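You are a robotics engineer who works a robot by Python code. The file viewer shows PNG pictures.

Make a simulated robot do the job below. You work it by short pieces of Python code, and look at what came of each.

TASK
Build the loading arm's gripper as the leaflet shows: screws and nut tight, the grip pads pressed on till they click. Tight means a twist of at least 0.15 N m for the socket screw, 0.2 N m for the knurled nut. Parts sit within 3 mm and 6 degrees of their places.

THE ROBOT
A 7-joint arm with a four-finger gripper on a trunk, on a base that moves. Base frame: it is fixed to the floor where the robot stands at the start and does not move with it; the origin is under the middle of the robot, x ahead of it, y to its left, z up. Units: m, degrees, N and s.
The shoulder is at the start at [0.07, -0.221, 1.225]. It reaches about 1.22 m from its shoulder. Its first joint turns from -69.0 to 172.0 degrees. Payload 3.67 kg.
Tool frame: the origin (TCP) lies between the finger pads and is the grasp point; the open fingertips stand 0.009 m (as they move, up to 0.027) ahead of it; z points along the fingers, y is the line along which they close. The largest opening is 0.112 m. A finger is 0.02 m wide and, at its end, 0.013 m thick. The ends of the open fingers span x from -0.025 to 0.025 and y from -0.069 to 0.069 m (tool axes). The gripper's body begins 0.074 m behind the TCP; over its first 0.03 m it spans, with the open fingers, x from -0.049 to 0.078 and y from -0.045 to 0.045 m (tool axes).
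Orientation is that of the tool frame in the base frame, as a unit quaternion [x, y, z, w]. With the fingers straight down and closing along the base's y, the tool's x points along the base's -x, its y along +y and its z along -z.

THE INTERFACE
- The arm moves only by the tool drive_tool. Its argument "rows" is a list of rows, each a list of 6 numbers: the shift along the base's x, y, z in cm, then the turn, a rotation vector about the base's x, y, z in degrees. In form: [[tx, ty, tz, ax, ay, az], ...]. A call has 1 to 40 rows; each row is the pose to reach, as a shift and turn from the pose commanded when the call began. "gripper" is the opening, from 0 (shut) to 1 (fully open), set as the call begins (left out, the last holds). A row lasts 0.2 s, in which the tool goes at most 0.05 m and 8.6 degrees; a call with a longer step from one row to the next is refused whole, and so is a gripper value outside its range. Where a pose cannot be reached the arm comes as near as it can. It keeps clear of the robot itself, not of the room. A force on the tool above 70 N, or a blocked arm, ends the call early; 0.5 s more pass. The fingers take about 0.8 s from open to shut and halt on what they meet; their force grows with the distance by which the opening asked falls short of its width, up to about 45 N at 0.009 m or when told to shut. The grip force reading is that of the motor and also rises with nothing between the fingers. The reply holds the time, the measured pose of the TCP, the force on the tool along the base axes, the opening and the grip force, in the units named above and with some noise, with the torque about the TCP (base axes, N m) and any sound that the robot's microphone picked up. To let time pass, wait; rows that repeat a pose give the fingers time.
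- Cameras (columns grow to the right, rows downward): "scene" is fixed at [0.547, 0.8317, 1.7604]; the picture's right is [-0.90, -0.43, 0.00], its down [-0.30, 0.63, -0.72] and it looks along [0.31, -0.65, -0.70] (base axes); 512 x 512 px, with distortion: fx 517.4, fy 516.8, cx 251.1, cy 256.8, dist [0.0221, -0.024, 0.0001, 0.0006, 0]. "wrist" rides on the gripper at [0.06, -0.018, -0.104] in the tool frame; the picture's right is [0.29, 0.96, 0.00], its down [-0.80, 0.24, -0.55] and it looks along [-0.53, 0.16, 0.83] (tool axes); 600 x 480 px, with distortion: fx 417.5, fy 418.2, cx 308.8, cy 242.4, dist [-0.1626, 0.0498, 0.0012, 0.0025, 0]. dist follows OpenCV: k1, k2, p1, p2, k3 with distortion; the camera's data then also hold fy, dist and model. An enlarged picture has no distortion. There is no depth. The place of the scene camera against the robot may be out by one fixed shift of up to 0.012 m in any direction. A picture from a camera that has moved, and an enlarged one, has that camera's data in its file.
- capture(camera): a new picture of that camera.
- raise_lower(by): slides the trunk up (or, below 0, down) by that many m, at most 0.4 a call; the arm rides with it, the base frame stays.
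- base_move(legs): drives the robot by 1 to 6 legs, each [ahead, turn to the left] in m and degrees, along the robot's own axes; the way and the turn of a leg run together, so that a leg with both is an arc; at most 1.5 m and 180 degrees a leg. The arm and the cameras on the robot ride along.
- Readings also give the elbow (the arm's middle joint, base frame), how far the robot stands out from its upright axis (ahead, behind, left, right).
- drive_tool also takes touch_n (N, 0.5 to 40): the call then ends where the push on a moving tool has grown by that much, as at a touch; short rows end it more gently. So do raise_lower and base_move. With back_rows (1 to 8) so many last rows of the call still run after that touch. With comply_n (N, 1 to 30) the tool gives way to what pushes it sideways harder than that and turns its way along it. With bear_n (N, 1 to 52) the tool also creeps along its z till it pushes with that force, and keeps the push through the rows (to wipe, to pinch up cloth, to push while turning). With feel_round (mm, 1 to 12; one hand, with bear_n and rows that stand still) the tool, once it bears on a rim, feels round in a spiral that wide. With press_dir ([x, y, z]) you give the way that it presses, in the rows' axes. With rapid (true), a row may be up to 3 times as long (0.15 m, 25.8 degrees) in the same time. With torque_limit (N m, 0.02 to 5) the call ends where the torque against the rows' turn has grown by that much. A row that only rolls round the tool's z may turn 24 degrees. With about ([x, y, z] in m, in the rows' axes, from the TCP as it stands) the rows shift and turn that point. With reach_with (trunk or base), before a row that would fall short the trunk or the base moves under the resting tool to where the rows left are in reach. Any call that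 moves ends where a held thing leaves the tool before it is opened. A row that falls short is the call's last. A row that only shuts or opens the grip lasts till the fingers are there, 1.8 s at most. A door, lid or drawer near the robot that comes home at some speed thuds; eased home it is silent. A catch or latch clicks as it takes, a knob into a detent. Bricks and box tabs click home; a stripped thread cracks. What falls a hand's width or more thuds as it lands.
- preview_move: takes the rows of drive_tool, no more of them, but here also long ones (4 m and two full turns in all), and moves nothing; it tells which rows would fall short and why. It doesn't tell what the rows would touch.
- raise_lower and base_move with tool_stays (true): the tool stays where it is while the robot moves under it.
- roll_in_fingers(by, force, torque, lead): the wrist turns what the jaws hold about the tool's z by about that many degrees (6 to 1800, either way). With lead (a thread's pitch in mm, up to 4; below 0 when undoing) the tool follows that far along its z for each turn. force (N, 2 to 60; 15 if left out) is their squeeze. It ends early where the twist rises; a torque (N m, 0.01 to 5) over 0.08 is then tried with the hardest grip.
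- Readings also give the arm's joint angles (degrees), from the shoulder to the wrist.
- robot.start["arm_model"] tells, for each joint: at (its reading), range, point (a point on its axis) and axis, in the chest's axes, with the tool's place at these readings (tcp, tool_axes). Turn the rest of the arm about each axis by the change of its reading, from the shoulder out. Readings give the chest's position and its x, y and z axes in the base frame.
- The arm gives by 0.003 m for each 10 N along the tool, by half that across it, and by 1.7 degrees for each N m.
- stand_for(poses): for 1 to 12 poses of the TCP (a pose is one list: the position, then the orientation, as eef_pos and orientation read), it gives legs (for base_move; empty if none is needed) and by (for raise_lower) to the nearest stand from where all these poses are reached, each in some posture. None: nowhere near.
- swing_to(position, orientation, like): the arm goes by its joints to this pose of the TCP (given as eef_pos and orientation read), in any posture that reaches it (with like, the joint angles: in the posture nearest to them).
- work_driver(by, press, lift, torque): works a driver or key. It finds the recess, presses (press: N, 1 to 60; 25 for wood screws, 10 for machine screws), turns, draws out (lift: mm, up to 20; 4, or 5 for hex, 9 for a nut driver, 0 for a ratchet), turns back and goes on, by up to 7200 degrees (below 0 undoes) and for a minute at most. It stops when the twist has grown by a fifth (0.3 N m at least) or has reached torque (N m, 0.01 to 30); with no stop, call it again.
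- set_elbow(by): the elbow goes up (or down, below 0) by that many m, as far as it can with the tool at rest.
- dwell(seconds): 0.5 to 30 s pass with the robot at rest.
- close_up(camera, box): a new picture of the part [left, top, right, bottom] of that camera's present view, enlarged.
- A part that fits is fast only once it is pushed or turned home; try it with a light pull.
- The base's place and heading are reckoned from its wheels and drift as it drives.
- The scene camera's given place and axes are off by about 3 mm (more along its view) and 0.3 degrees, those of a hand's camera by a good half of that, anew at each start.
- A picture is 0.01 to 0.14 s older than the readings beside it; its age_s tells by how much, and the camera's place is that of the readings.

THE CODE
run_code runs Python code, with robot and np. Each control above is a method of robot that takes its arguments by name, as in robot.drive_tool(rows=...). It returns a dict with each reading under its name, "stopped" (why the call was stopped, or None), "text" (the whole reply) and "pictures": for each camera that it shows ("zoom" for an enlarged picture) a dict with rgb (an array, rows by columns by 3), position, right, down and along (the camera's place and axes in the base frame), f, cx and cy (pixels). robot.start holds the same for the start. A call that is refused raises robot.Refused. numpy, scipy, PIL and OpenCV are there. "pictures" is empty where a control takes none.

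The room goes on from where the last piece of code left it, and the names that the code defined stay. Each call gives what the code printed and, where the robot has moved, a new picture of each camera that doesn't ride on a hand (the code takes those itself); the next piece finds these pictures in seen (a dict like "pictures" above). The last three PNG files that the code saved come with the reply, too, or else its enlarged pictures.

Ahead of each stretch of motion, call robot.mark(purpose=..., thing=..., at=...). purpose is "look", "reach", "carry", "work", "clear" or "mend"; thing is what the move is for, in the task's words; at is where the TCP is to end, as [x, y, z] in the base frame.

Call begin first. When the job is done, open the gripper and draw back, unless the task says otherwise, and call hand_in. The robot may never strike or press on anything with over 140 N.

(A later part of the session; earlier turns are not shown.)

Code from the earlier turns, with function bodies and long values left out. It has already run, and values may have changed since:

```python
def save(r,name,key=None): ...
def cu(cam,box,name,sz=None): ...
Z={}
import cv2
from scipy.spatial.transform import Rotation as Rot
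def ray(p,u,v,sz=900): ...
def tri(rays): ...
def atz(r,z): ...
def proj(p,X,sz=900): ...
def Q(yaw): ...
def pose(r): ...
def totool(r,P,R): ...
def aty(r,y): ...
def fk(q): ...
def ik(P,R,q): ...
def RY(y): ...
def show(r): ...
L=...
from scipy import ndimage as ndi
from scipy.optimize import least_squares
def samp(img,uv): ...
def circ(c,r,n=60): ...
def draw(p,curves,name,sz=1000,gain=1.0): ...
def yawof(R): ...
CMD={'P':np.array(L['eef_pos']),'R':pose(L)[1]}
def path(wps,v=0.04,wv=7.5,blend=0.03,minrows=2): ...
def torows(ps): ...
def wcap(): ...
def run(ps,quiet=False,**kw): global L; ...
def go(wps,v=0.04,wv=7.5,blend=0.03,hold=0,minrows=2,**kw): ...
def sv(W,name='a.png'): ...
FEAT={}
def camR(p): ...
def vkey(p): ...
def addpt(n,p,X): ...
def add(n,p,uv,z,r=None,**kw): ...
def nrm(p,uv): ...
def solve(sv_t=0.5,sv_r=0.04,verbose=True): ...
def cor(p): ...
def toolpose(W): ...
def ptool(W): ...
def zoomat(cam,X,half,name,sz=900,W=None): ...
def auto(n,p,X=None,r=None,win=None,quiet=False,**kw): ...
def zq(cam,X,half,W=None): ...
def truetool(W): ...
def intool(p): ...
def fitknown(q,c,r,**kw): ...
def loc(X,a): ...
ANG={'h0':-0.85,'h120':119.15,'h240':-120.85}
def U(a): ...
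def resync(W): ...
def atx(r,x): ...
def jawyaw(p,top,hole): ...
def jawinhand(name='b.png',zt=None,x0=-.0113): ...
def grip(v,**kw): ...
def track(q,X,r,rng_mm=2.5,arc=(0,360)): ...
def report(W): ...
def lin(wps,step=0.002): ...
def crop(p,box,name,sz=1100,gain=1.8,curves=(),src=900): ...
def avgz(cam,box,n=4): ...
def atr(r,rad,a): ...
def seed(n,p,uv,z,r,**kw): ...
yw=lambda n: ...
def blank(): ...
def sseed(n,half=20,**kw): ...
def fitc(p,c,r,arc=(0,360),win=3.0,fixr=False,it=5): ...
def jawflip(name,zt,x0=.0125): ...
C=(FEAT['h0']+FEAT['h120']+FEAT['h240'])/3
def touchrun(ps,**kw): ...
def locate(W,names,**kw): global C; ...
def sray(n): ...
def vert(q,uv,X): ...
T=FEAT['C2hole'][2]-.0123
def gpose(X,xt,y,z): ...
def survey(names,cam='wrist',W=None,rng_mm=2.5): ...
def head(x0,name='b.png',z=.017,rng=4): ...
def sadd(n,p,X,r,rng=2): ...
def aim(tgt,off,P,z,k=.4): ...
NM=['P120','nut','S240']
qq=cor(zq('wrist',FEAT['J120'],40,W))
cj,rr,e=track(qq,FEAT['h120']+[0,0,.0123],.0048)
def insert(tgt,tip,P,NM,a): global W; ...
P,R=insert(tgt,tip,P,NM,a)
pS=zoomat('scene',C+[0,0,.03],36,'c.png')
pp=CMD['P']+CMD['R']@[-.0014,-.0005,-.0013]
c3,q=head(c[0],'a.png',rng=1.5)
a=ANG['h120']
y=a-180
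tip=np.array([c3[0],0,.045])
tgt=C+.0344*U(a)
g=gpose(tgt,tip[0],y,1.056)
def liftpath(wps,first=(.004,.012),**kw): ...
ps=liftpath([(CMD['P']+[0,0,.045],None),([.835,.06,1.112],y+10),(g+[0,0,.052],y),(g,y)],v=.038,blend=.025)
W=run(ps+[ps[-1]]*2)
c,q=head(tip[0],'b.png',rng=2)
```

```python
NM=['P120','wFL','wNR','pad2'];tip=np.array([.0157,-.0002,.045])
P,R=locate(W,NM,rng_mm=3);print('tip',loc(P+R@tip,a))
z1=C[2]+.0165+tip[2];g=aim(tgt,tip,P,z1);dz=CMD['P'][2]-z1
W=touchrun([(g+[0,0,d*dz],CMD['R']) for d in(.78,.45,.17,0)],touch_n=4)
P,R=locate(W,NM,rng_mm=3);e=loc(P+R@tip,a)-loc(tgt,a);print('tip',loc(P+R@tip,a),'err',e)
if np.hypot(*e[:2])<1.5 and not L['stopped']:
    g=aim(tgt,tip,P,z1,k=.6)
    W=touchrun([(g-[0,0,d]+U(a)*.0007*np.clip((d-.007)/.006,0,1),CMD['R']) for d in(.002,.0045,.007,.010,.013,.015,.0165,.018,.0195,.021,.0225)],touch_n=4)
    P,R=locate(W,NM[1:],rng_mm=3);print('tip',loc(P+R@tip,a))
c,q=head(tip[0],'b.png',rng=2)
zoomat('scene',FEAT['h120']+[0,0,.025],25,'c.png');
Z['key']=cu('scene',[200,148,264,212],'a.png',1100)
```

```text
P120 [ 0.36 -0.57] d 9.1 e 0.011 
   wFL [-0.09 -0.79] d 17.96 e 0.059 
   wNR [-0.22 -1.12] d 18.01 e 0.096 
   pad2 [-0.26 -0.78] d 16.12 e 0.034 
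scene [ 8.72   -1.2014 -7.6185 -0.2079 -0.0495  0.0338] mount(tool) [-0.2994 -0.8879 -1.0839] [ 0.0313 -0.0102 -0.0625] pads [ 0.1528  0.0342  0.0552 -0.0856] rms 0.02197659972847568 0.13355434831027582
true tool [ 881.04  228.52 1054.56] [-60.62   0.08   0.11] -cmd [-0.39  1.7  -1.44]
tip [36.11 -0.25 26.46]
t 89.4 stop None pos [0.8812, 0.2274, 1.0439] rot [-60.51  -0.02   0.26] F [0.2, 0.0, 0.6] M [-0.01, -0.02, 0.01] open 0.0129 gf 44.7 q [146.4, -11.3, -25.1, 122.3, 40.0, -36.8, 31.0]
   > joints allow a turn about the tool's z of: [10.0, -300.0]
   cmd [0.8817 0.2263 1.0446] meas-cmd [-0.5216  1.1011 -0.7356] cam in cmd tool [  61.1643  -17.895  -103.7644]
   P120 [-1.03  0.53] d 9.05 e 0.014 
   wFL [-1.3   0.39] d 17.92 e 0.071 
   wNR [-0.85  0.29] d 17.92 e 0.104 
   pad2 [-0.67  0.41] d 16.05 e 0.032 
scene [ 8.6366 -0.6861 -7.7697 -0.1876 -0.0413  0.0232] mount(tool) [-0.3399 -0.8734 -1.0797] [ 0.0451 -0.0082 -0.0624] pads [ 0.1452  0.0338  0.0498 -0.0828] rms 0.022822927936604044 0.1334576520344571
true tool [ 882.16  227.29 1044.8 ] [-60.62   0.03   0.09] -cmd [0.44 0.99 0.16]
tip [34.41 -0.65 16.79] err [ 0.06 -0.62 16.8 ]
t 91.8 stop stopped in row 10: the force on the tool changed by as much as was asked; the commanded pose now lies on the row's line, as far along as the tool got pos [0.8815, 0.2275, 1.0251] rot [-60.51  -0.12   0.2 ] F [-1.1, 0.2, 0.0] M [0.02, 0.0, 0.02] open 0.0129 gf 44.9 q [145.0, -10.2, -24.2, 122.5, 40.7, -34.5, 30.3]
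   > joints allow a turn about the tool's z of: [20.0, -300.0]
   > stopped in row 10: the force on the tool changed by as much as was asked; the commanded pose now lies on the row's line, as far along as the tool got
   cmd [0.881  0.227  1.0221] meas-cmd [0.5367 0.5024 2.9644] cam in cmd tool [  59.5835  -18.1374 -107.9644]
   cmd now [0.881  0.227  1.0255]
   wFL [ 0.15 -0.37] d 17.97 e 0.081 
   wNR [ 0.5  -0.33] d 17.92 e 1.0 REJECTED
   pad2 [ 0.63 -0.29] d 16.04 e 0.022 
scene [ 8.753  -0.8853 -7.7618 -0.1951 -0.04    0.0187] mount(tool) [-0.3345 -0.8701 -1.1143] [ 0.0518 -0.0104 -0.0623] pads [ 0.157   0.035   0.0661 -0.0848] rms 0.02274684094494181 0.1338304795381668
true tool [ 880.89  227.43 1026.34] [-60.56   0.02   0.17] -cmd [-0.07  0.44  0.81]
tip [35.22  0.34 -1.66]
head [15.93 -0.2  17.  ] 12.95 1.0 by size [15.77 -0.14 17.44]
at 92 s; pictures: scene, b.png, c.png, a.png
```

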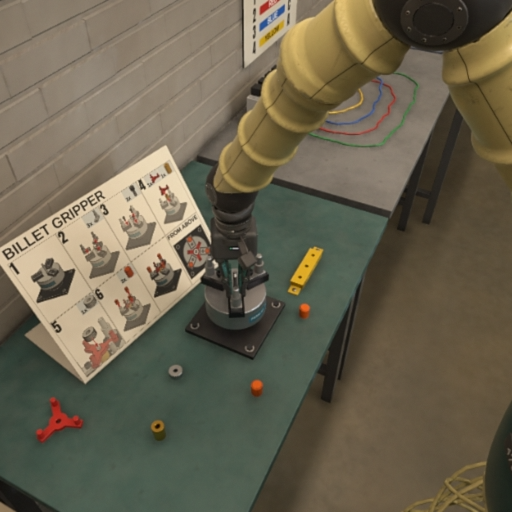

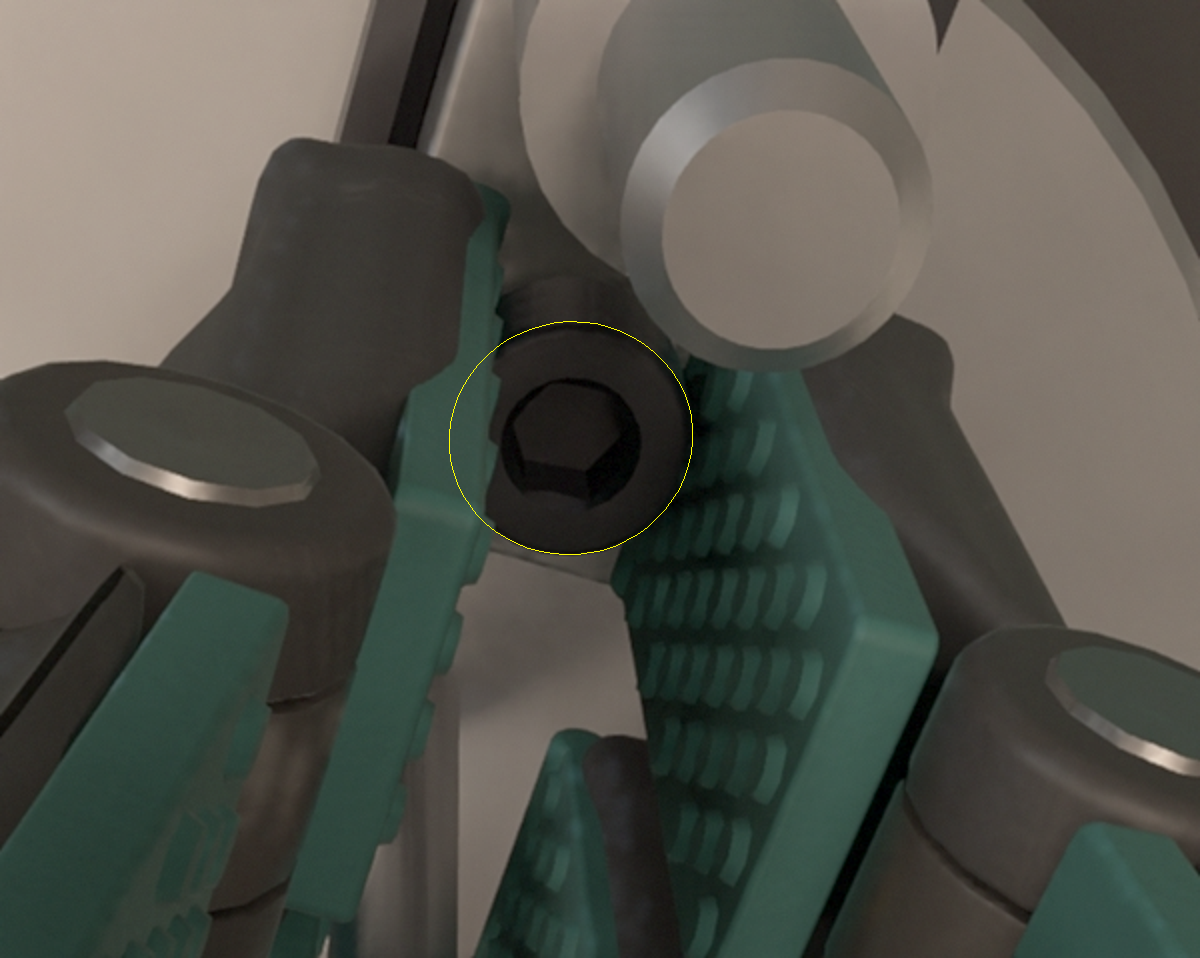

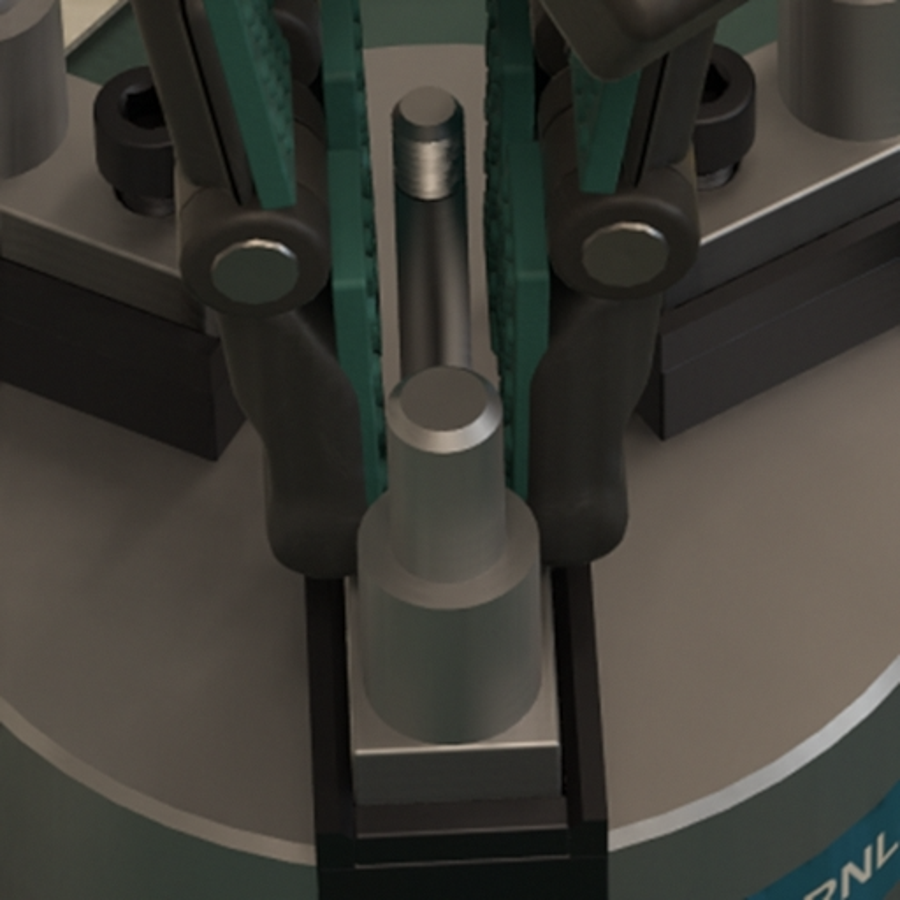

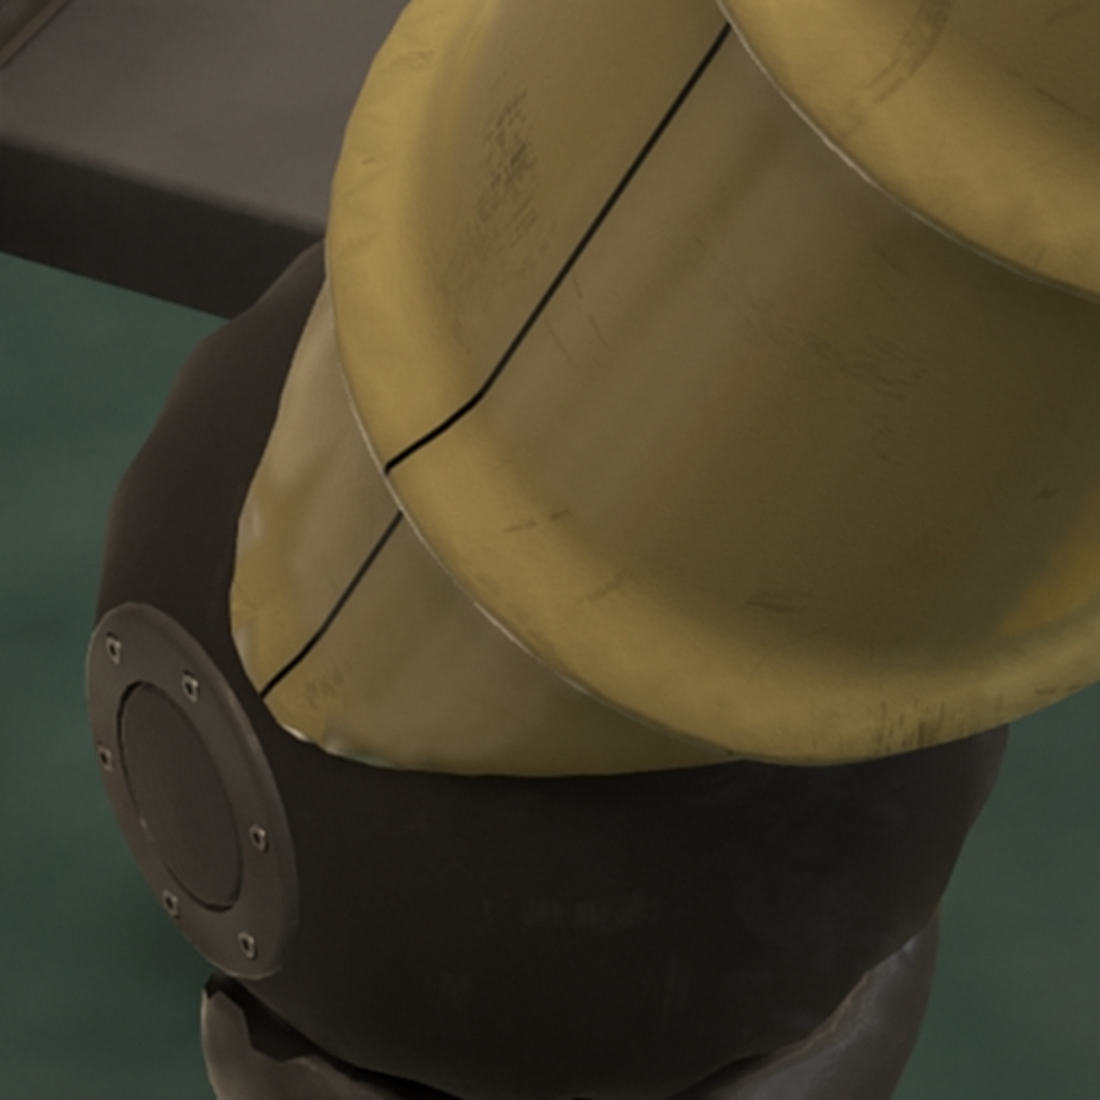

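```python
robot.mark(purpose='clear',thing='third socket screw',at=list(CMD['P']+[0,0,.06]))
W=grip(.22)
P,R=locate(W,NM[1:],rng_mm=3)
c,q=head(tip[0],'b.png',z=P[2]-C[2]-.0252,rng=3);print(loc(P+R@c,a))
qs=cor(Z['s0']);qw=cor(Z['w9k'])
cs=[]
for uw,us in[((242,506),(331,428)),((148,745),(268,500))]:
    X,e=tri([ray(qw,*uw,1000),ray(qs,*us)]);print(X,e);cs.append(X)
zs=(cs[0][2]+cs[1][2])/2
cn=[atz(ray(qs,*uv),zs) for uv in[(331,428),(268,500),(148,465),(214,393)]];print(cn)
K0=np.mean(cn,0);print('stand',K0,atz(ray(qs,239,445),zs))
print('shaft at handle',vert(qs,(228,285),K0),'handle mid',vert(qs,(222,219),K0))
zk=vert(qs,(222,219),K0)[2]
m=(qs['rgb'][...,1].astype(int)-qs['rgb'][...,0]>30)&(qs['rgb'][...,1].astype(int)-qs['rgb'][...,2]>25)
def contour(m):
    lab,n=ndi.label(m);m=lab==(np.argmax(ndi.sum(m,lab,range(1,n+1)))+1);m=ndi.binary_fill_holes(m)
    return cv2.findContours(m.astype(np.uint8),cv2.RETR_EXTERNAL,cv2.CHAIN_APPROX_NONE)[0][0][:,0].astype(float)
ct=contour(m)
ang=np.linspace(0,2*np.pi,60,endpoint=False);Dn=np.c_[np.cos(ang),np.sin(ang)];sup=(ct@Dn.T).max(0)+.4
def kres(x):
    z,yaw,l,wd,h,r,dx=x;c=np.r_[K0[:2],z]+dx*qs['right'];Rz=Rot.from_euler('z',yaw).as_matrix()
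    V=np.array([c+Rz@np.array([i*(l/2-r),j*(wd/2-r),k*(h/2-r)]) for i in(-1,1) for j in(-1,1) for k in(-1,1)])
    return (proj(qs,V,None)@Dn.T).max(0)+r*qs['f']/np.dot(c-qs['position'],qs['along'])-sup
o=least_squares(kres,[zk,np.pi/2,.09,.02,.02,.005,0],x_scale=[1e-3,.01,1e-3,1e-3,1e-3,1e-3,1e-3]);print(o.x,np.degrees(o.x[1]),o.fun.std())
```

```text
t 92.3 stop None pos [0.8818, 0.2273, 1.0249] rot [-61.08   0.04   0.16] F [-0.5, -0.7, 0.0] M [0.01, -0.02, -0.01] open 0.0249 gf 0.0 q [144.9, -10.2, -24.3, 122.5, 40.9, -34.6, 30.7]
   > mean force: [-0.37, 0.24, 0.21]
   > joints allow a turn about the tool's z of: [20.0, -300.0]
   cmd [0.881  0.227  1.0255] meas-cmd [ 0.8367  0.3024 -0.6378] cam in cmd tool [  60.1361  -17.4858 -104.8622]
   wFL [-0.29 -0.12] d 17.99 e 0.091 
   wNR [-0.35 -0.45] d 17.97 e 1.0 REJECTED
   pad2 [-0.45 -0.42] d 16.11 e 0.026 
scene [ 8.7354 -0.8612 -7.7947 -0.1915 -0.0394  0.0153] mount(tool) [-0.3352 -0.8776 -1.121 ] [ 0.0527 -0.0065 -0.0612] pads [ 0.1605  0.0352  0.0677 -0.0851] rms 0.022625410885336646 0.13396625441285864
true tool [ 881.34  227.41 1026.06] [-61.1    0.05   0.07] -cmd [0.37 0.41 0.52]
head [15.96 -0.4  17.78] 13.05 0.02 by size [16.14 -0.48 17.27]
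[35.15  0.05 25.23]
[ 1.0655 -0.1417  0.9351] [np.float64(0.52), np.float64(0.52)]
[ 1.066  -0.103   0.9354] [np.float64(0.6), np.float64(0.6)]
[array([ 1.066 , -0.1417,  0.9352]), array([ 1.0668, -0.1034,  0.9352]), array([ 1.1056, -0.1031,  0.9352]), array([ 1.1047, -0.1421,  0.9352])]
stand [ 1.0858 -0.1226  0.9352] [ 1.0864 -0.1229  0.9352]
shaft at handle [ 1.0872 -0.1218  0.9915] handle mid [ 1.0879 -0.1214  1.0137]
[ 1.0143  1.5739  0.08    0.0175  0.022   0.0056 -0.0019] 90.17803183053775 0.3701484235524295
at 92 s; pictures: scene, b.png
```

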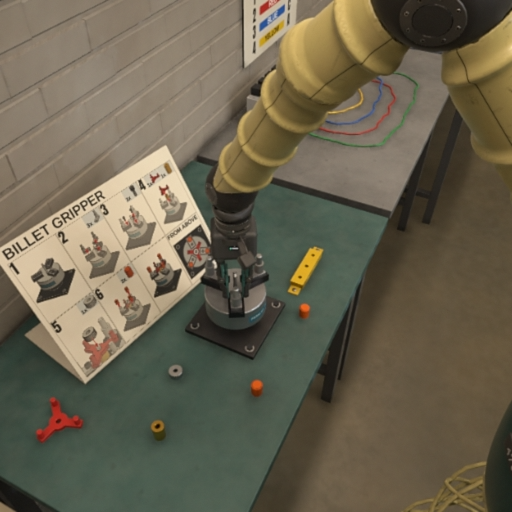

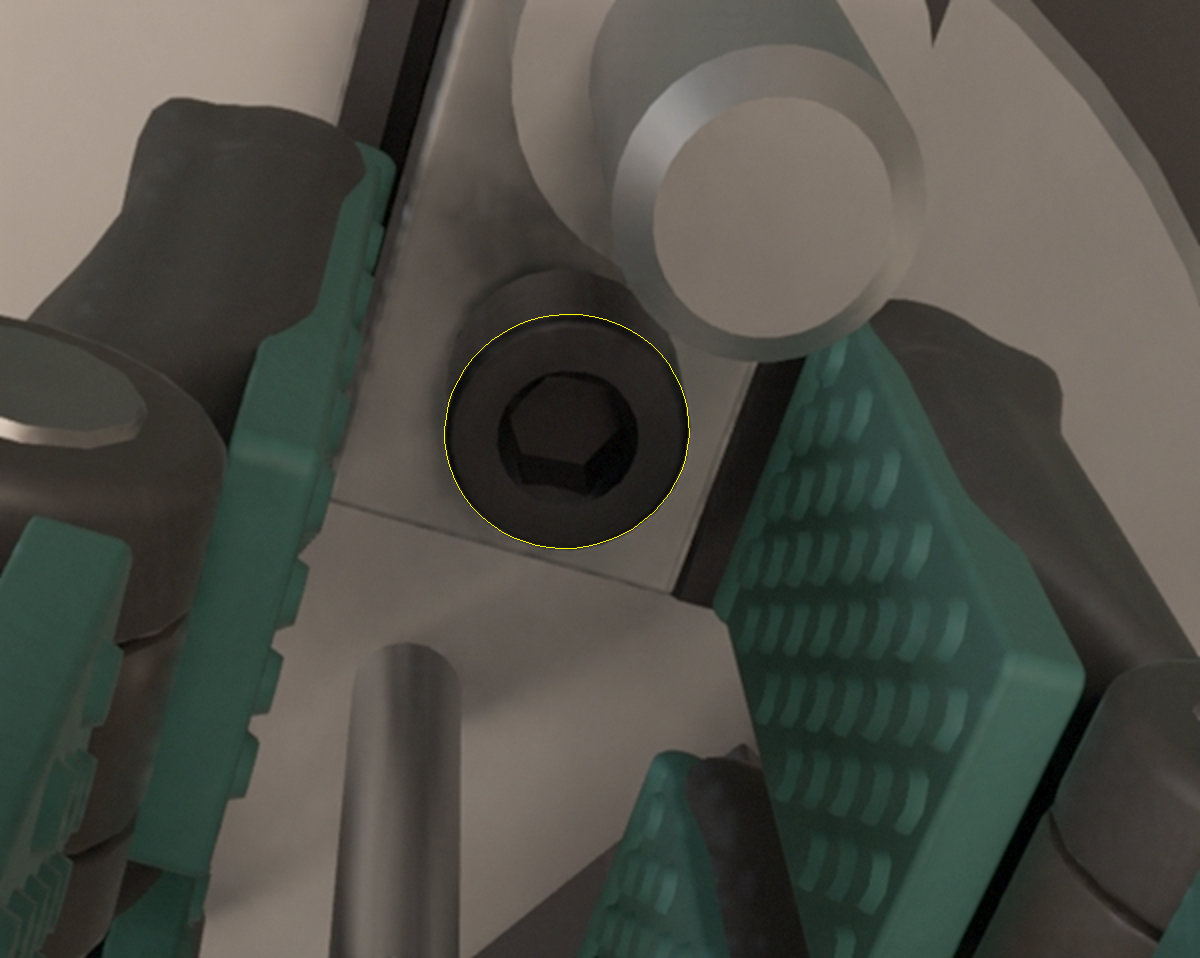

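```python
KH=np.array([1.0875,-.1218,1.0143]);y=90.2
robot.mark(purpose='reach',thing='T-handle hex key',at=list(KH+[0,0,.003]))
ps=liftpath([(CMD['P']+[0,0,.05],None),(CMD['P']+[.005,-.02,.10],-45),([1.0,-.09,1.12],65),(KH+[0,0,.075],y),(KH+[0,0,.052],y)],v=.04,blend=.035,wv=8.2,first=(.008,))
print(len(ps),robot.preview_move(rows=torows(ps))['text'])
W=run(ps+[ps[-1]],gripper=.3);ptool(W);sv(W)
pk=cu('wrist',[200,0,480,340],'b.png',1200)
sk=zoomat('scene',KH-[0,0,.03],36,'c.png',1100)
```

```text
23 every row is in reach
t 97.7 stop None pos [1.0879, -0.1199, 1.066] rot [90.    0.16 -0.16] F [-0.7, -0.4, -0.3] M [0.01, 0.01, 0.02] open 0.0338 gf 0.0 q [149.2, 42.7, -16.5, 81.5, -30.0, -56.4, -91.2]
   > joints allow a turn about the tool's z of: [320.0, -100.0]
   cmd [ 1.0875 -0.1218  1.0663] meas-cmd [ 0.4  1.9 -0.3] cam in cmd tool [  58.1604  -17.1971 -104.3   ]
   tool by cam [1086.9 -120.2 1066.4] [89.99  0.01 -0.17] -cmd [-0.6  1.6  0.1]
at 98 s; pictures: scene, a.png, b.png, c.png
```

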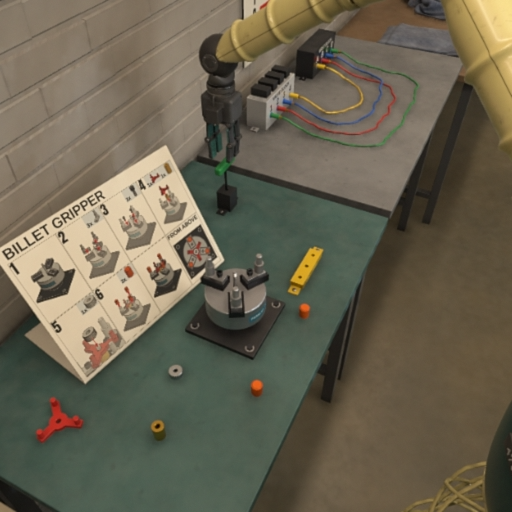

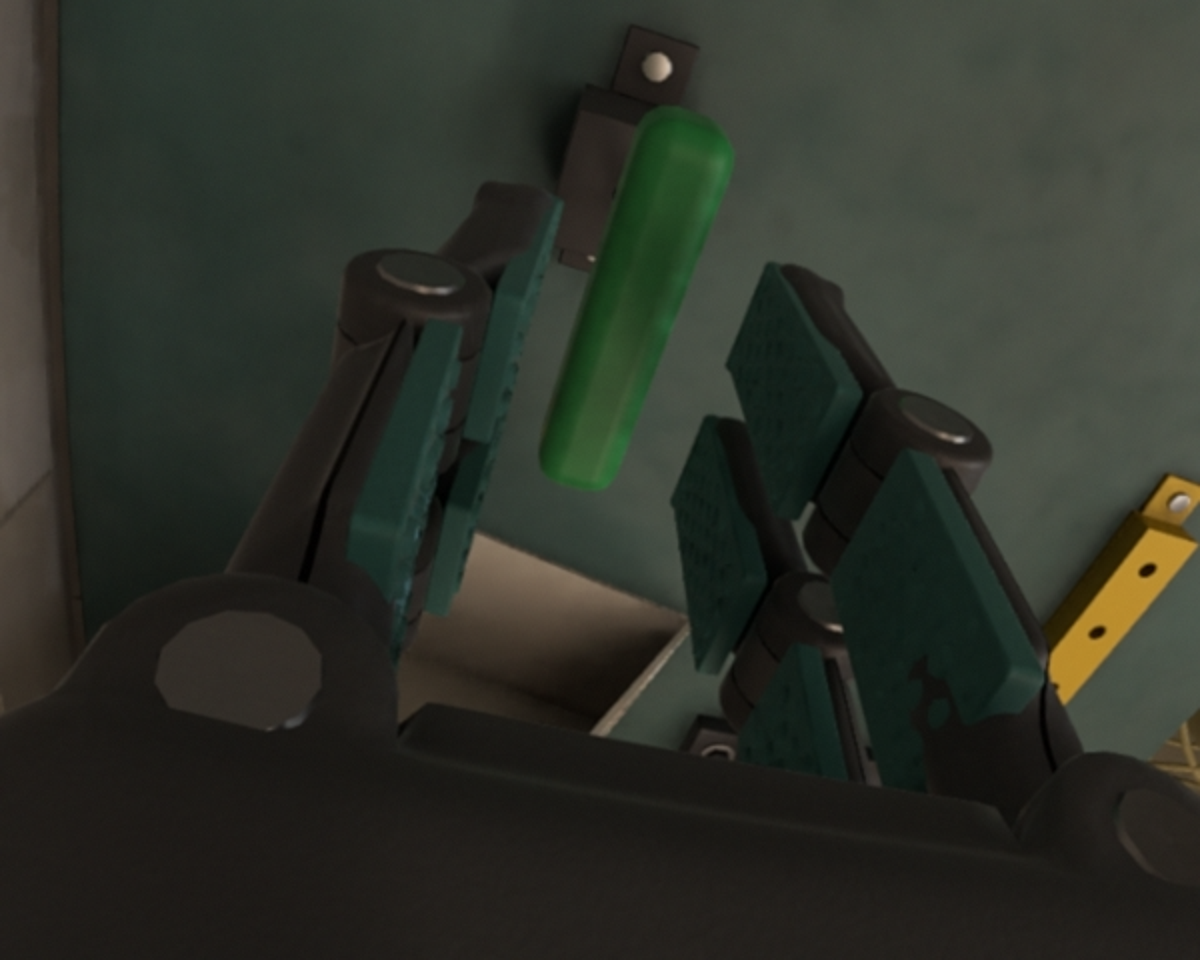

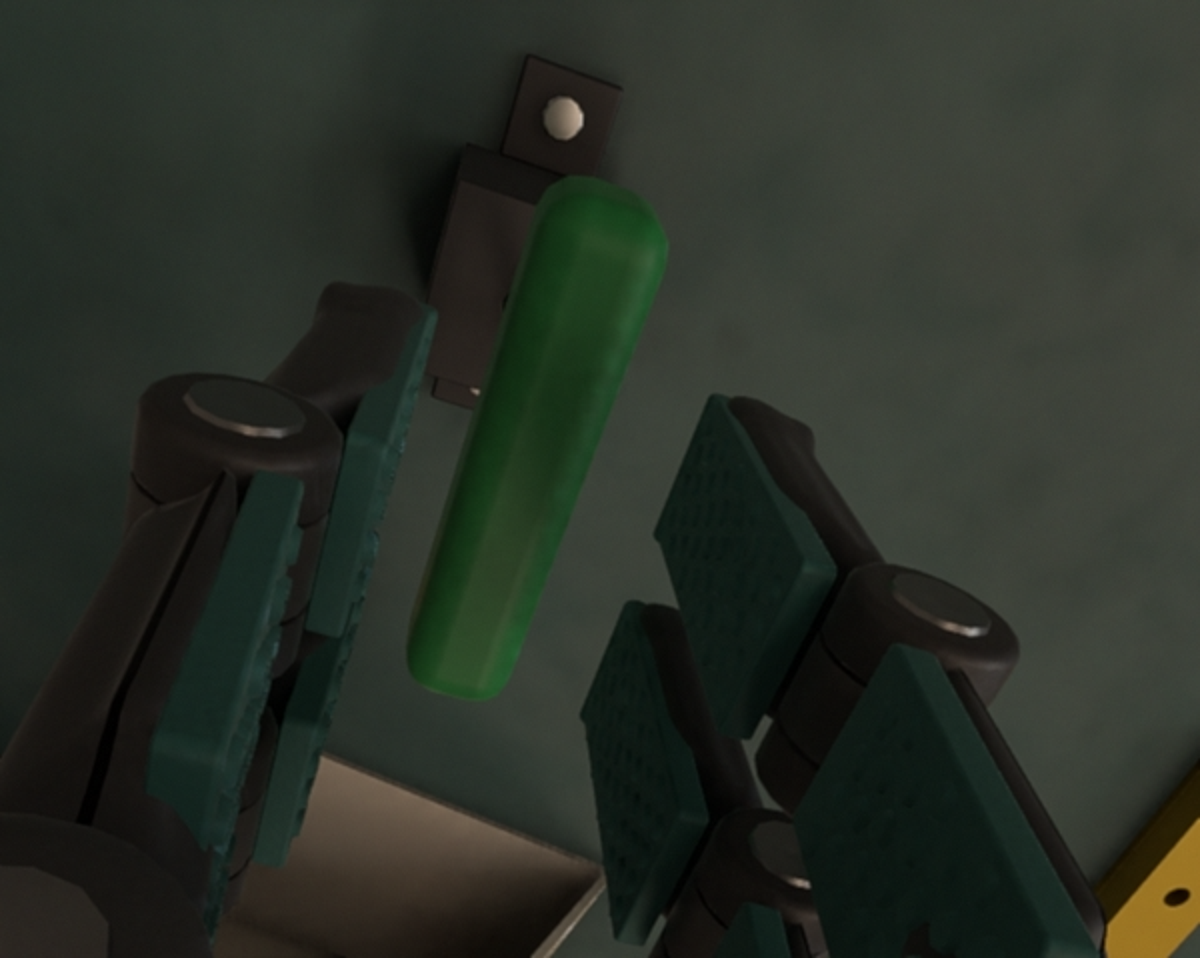

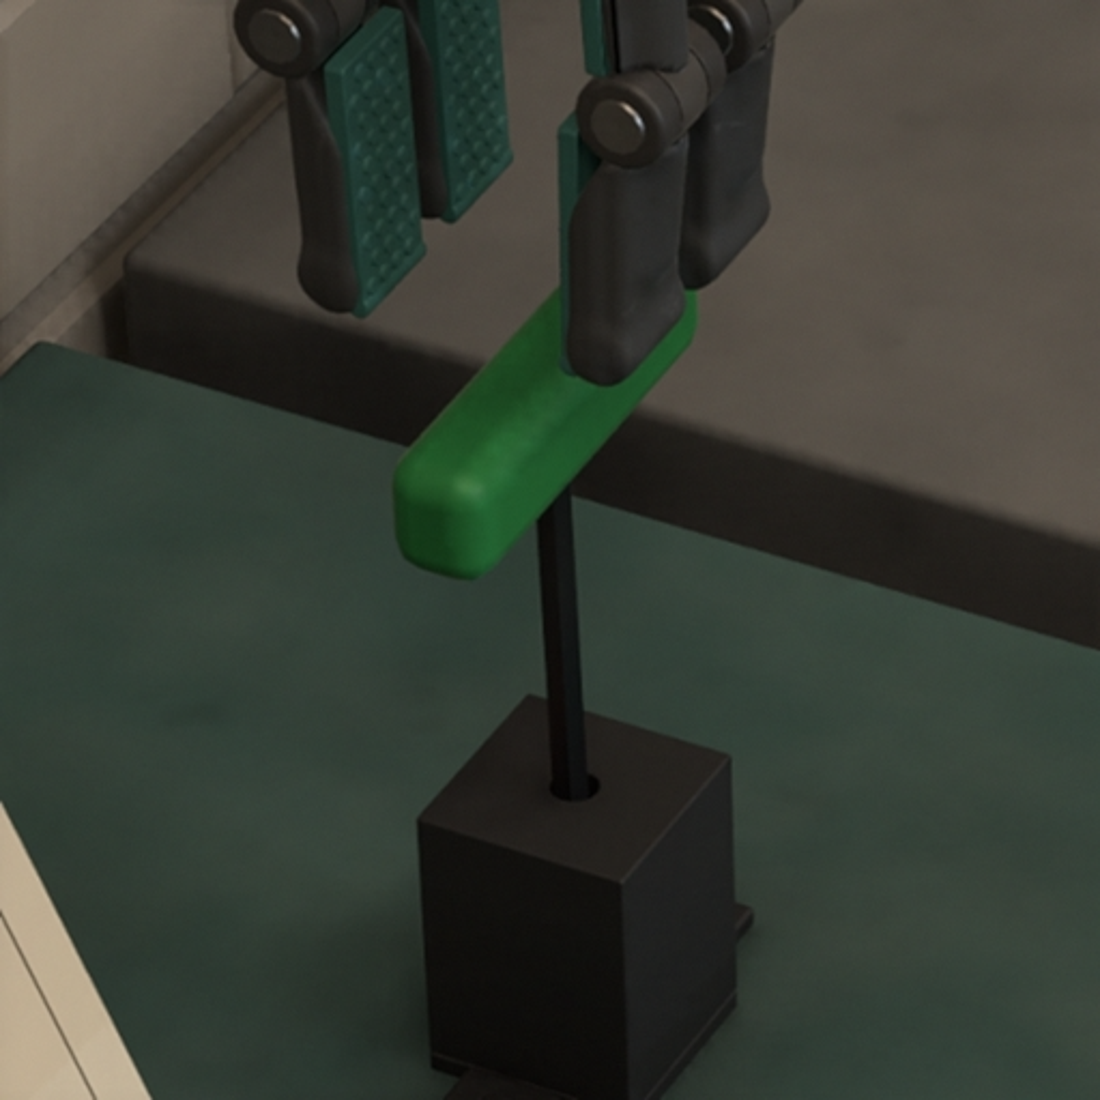

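```python
def gmask(q):
    r,g,b=[ndi.gaussian_filter(q['rgb'][...,i].astype(float),.8) for i in range(3)]
    return (g/(b+2)>1.45)&(g/(r+2)>1.25)
qw=cor(pk);qs=cor(Z['s0'])
supw=(contour(gmask(qw))@Dn.T).max(0)+.4
def boxsup(q,c,Rk,l,wd,h,r):
    V=np.array([c+Rk@np.array([i*(l/2-r),j*(wd/2-r),k*(h/2-r)]) for i in(-1,1) for j in(-1,1) for k in(-1,1)])
    Sp=np.array([[np.cos(a_)*np.cos(b_),np.sin(a_)*np.cos(b_),np.sin(b_)] for a_ in np.linspace(0,2*np.pi,36,endpoint=False) for b_ in np.linspace(-1.4,1.4,15)])
    return (proj(q,(V[:,None]+r*Sp[None]).reshape(-1,3),None)@Dn.T).max(0)
def kres2(x):
    Rk=Rot.from_euler('ZY',x[3:5],degrees=True).as_matrix();c=x[:3]/1000;dm=x[5:]/1000
    return np.r_[boxsup(qw,c,Rk,*dm)-supw,boxsup(qs,c,Rk,*dm)-sup]
o=least_squares(kres2,np.r_[KH*1000,90,0,80,17.5,22,5.6],loss='soft_l1');print(o.x,o.fun.std());KD=o.x[5:]/1000
P,R=truetool(W);print('handle in tool',R.T@(o.x[:3]/1000-P)*1000)
q2=cor(sk)
for uw,us in[((457,180),(529,694))]:print(tri([ray(qw,*uw,1200),ray(q2,*us,1100)]))
cn=np.array([atz(ray(q2,*uv,1100),zs) for uv in[(731,754),(622,883),(417,818),(529,694)]]);print(cn,cn.mean(0),fitc(q2,cn.mean(0),.0045,arc=(20,200)))
print('rivet',atz(ray(qw,563,118,1200),T+.0055),atz(ray(cor(Z['w9k']),325,200,1000),T+.0055))
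KH=o.x[:3]/1000
```

```text
[1086.1255 -120.4503 1015.5441   89.4817    2.0746   79.4606   17.5219   20.1632    5.6894] 0.7338687957708054
handle in tool [ 0.081   0.748  50.8783]
(array([ 1.1056, -0.143 ,  0.9352]), [np.float64(0.14), np.float64(0.14)])
[[ 1.0663 -0.1427  0.9352]
 [ 1.0666 -0.1025  0.9352]
 [ 1.1063 -0.1034  0.9352]
 [ 1.1057 -0.1429  0.9352]] [ 1.0862 -0.1229  0.9352] (array([ 1.0864, -0.1229,  0.9352]), np.float64(0.0042488006053965), 0.058170670541386506)
rivet [ 1.0851 -0.155   0.8832] [ 1.086  -0.1523  0.8832]
at 98 s; pictures: none, as the robot has not moved
```

```python
Rk=Rot.from_rotvec([-1.9,0.2,0],degrees=True).as_matrix()@RY(89.7)
g=KH-Rk@[0,0,.003]+[0,-.0003,0]
W=go([(g,Rk)],v=.02,hold=1);ptool(W)
def handle(name='b.png',z0=3):
    p=robot.close_up(camera='wrist',box=[160,30,510,310])['pictures']['zoom'];q=intool(p)
    sp=(contour(gmask(q))@Dn.T).max(0)+.4
    f=lambda x:np.r_[boxsup(q,x[:3]/1000,Rot.from_euler('ZY',x[3:5],degrees=True).as_matrix(),*KD)-sp,(x[2]-z0)/1.0,x[4]/1]
    o=least_squares(f,[0,0,z0,0,0],loss='soft_l1');print('handle',o.x,o.fun.std());draw(q,[],name,1200,1.2);return o.x
hx=handle()
```

```text
t 99.2 stop None pos [1.0837, -0.1195, 1.0183] rot [89.68  0.25 -1.7 ] F [0.2, -0.5, -0.2] M [0.02, 0.0, 0.0] open 0.0338 gf 0.1 q [145.5, 42.8, -16.4, 82.8, -31.0, -51.7, -89.8]
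   > joints allow a turn about the tool's z of: [320.0, -100.0]
   cmd [ 1.0861 -0.1207  1.0185] meas-cmd [-2.436   1.1508 -0.2425] cam in cmd tool [  59.6249  -16.2122 -103.3908]
   tool by cam [1084.7 -119.9 1018.1] [89.64  0.06 -1.69] -cmd [-1.5  0.8 -0.4]
handle [-1.2971 -1.3297  4.4705  0.8333  2.8722] 3.9271466949782567
at 99 s; pictures: scene, b.png
```

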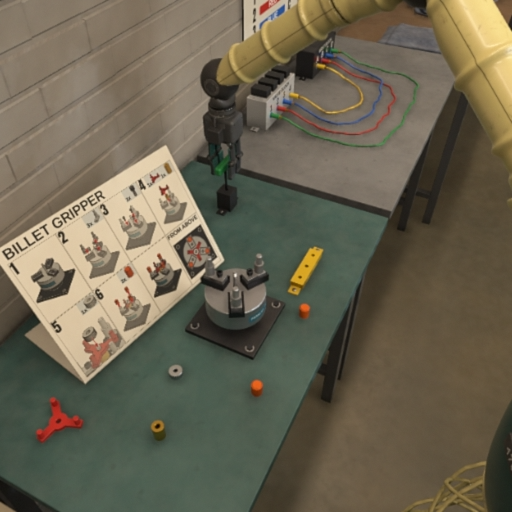

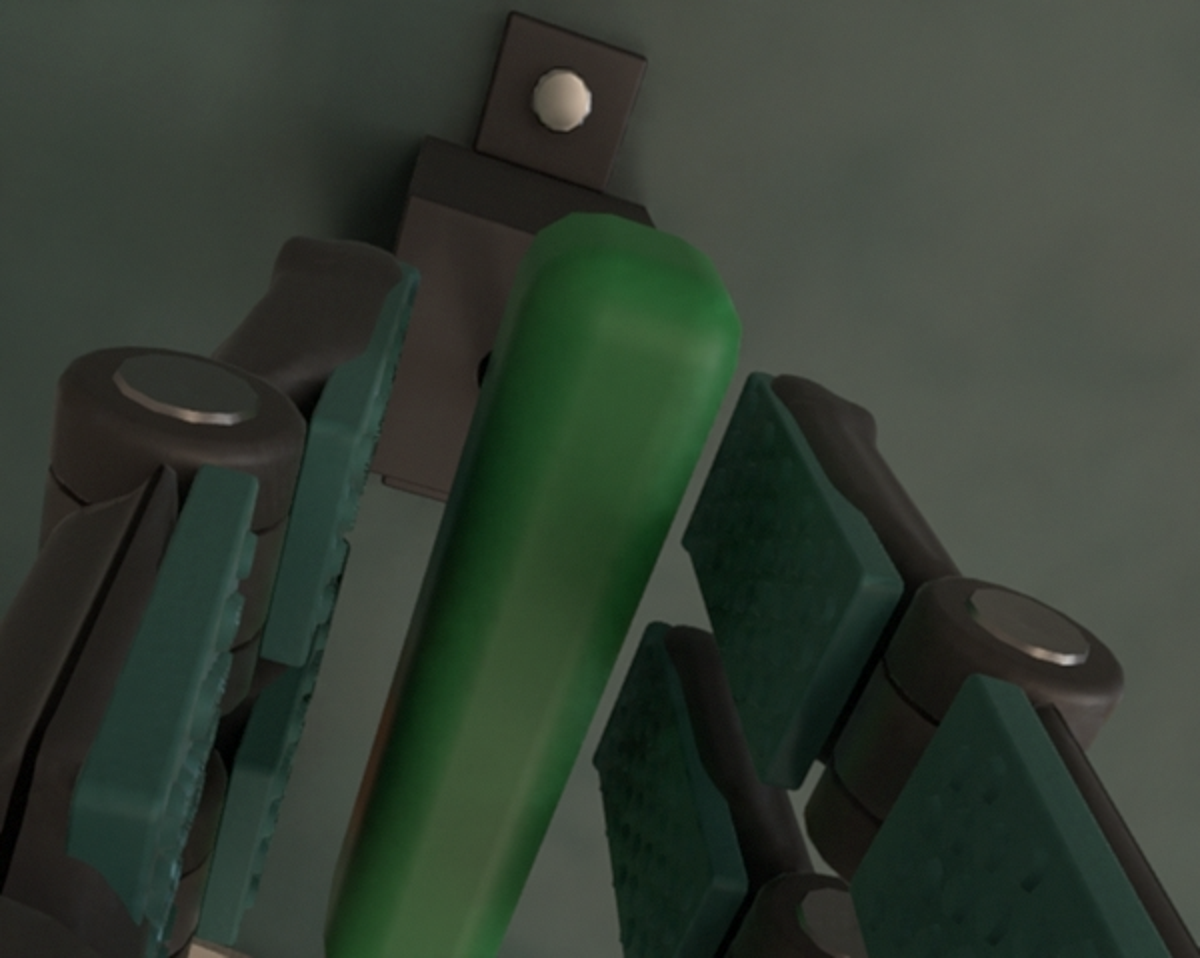

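```python
from scipy.spatial import ConvexHull
Sp=np.array([[np.cos(a_)*np.cos(b_),np.sin(a_)*np.cos(b_),np.sin(b_)] for a_ in np.linspace(0,2*np.pi,36,endpoint=False) for b_ in np.linspace(-1.4,1.4,15)])
def boxhull(q,c,Rk_,l,wd,h,r):
    V=np.array([c+Rk_@np.array([i*(l/2-r),j*(wd/2-r),k*(h/2-r)]) for i in(-1,1) for j in(-1,1) for k in(-1,1)])
    X=(V[:,None]+r*Sp[None]).reshape(-1,3);hv=ConvexHull(proj(q,X,None)).vertices;return X[np.r_[hv,hv[0]]]
p=robot.close_up(camera='wrist',box=[160,70,510,350])['pictures']['zoom'];q=intool(p)
draw(q,[boxhull(q,np.array([0,-.0013,.003]),np.eye(3),.080,.018,.021,.0057)],'a.png',1200,1.2)
sk2=zoomat('scene',KH-[0,0,.02],36,'c.png',1100)
```

```text
at 99 s; pictures: a.png, c.png
```

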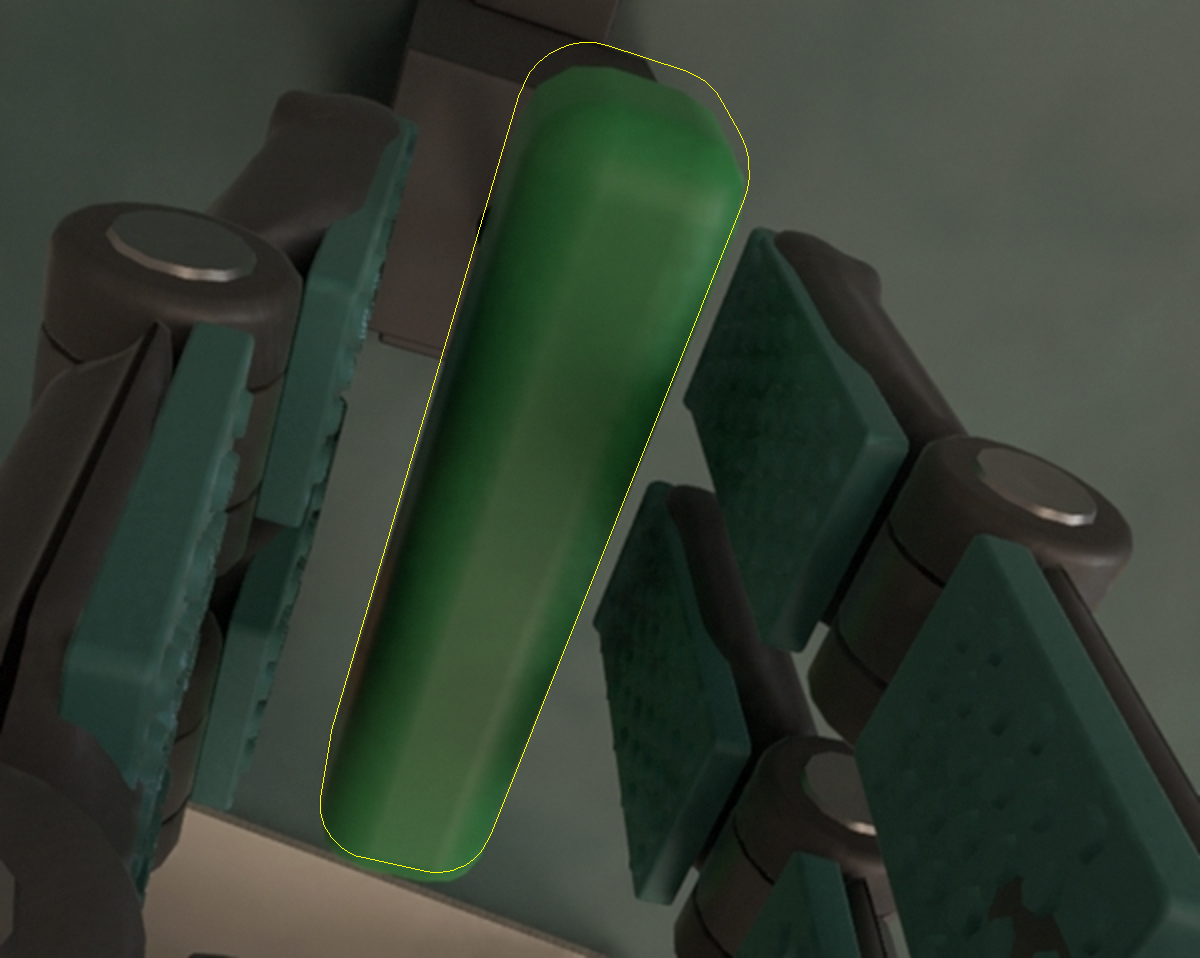

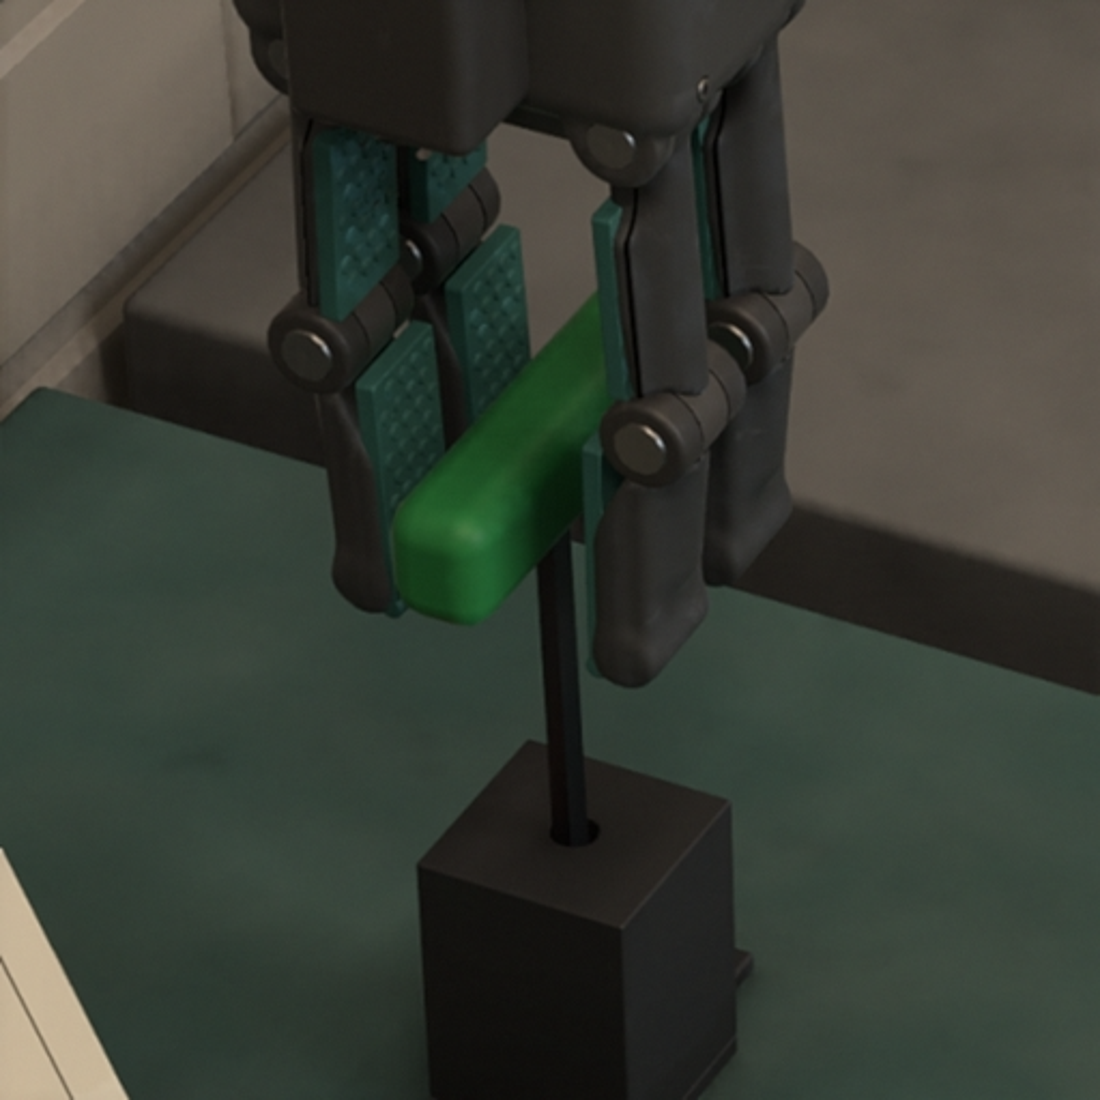

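```python
p2=cu('wrist',[250,10,390,200],'b.png',1200);q2w=intool(p2);draw(q2w,[],'b.png',1200,1.8)
pts_h=[(600,67),(570,68),(545,81),(680,91),(713,118),(740,170),(738,200),(685,345),(592,575),(485,845),(440,881),(385,873),(345,852),(326,808),(340,720),(437,375),(508,150),(640,75),(410,878)]
q=intool(p)
def hres(x):
    Hh=proj(q,boxhull(q,x[:3]/1000,Rot.from_euler('ZY',x[3:5],degrees=True).as_matrix(),*KD),1200).astype(np.float32)
    A=Hh[:-1].astype(float);Hd=proj(q,boxhull(q,x[:3]/1000,Rot.from_euler('ZY',x[3:5],degrees=True).as_matrix(),*KD),1200)
    eq=ConvexHull(Hd[:-1]).equations
    return np.r_[(np.array(pts_h)@eq[:,:2].T+eq[:,2]).max(1)/2,(x[2]-3)/1.5,x[4]/1]
o=least_squares(hres,[-1,-1,3,0,0],diff_step=1e-3,x_scale=1);print(o.x,o.fun.round(1))
```

```text
[-1.2129 -1.0863  2.6658 -0.1126 -0.5018] [-0.5 -1.  -1.2  0.1 -0.   1.1 -0.7  0.1 -0.9 -1.   0.5  1.1 -1.9 -1.5  0.3  2.4  0.1  1.5  1.  -0.2 -0.5]
at 99 s; pictures: b.png
```

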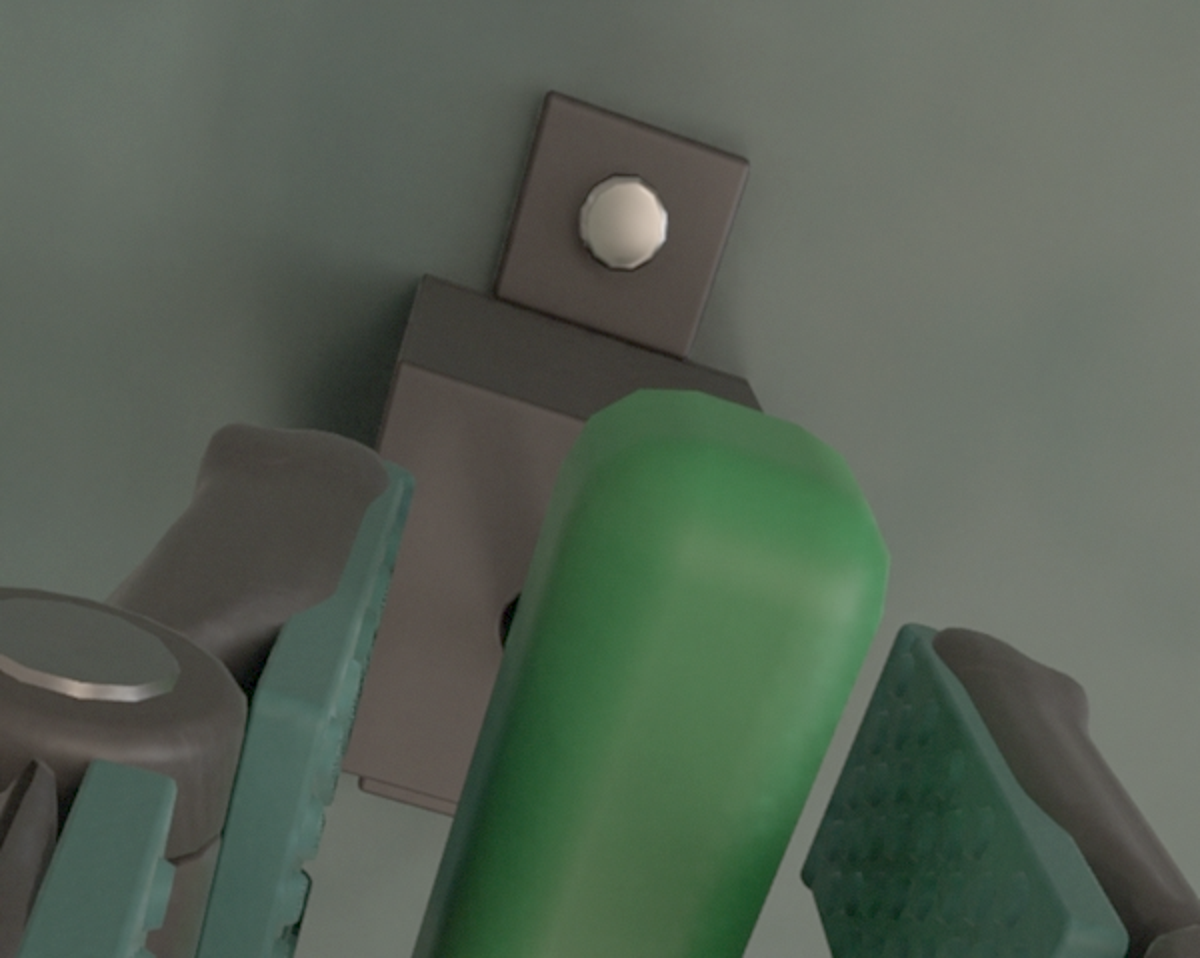

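```python
P,R=truetool(W);qc=cor(p2)
c1=atz(ray(qc,402,361,1200),zs);e2=atz(ray(qc,400,787,1200),zs);print(c1,e2)
holeW=np.array([c1[0]-.02,(c1[1]+e2[1])/2,zs]);print('hole in tool',R.T@(holeW-P)*1000)
pp=CMD['P']+CMD['R']@[-.0012,-.0005,0]
W=run([(pp,CMD['R'])],quiet=True)
W=grip(0)
p=robot.close_up(camera='wrist',box=[160,70,510,350])['pictures']['zoom'];q=intool(p)
draw(q,[boxhull(q,np.array([0,0,.003]),np.eye(3),*KD)],'a.png',1200,1.2)
```

```text
[ 1.1047 -0.1416  0.9352] [ 1.0949 -0.102   0.9352]
hole in tool [-0.5035 -0.1088 82.8697]
t 100.5 stop None pos [1.0864, -0.1192, 1.0165] rot [89.68  0.25 -1.7 ] F [-0.5, 0.0, 0.9] M [-0.03, 0.0, 0.0] open 0.0176 gf 44.5 q [145.3, 42.8, -16.3, 82.7, -30.9, -51.8, -89.8]
   > mean force: [0.05, -0.18, 0.19]
   > joints allow a turn about the tool's z of: [320.0, -100.0]
   cmd [ 1.0866 -0.1195  1.0185] meas-cmd [-0.2422  0.2542 -2.001 ] cam in cmd tool [  60.8269  -16.6115 -103.5939]
at 101 s; pictures: scene, a.png
```

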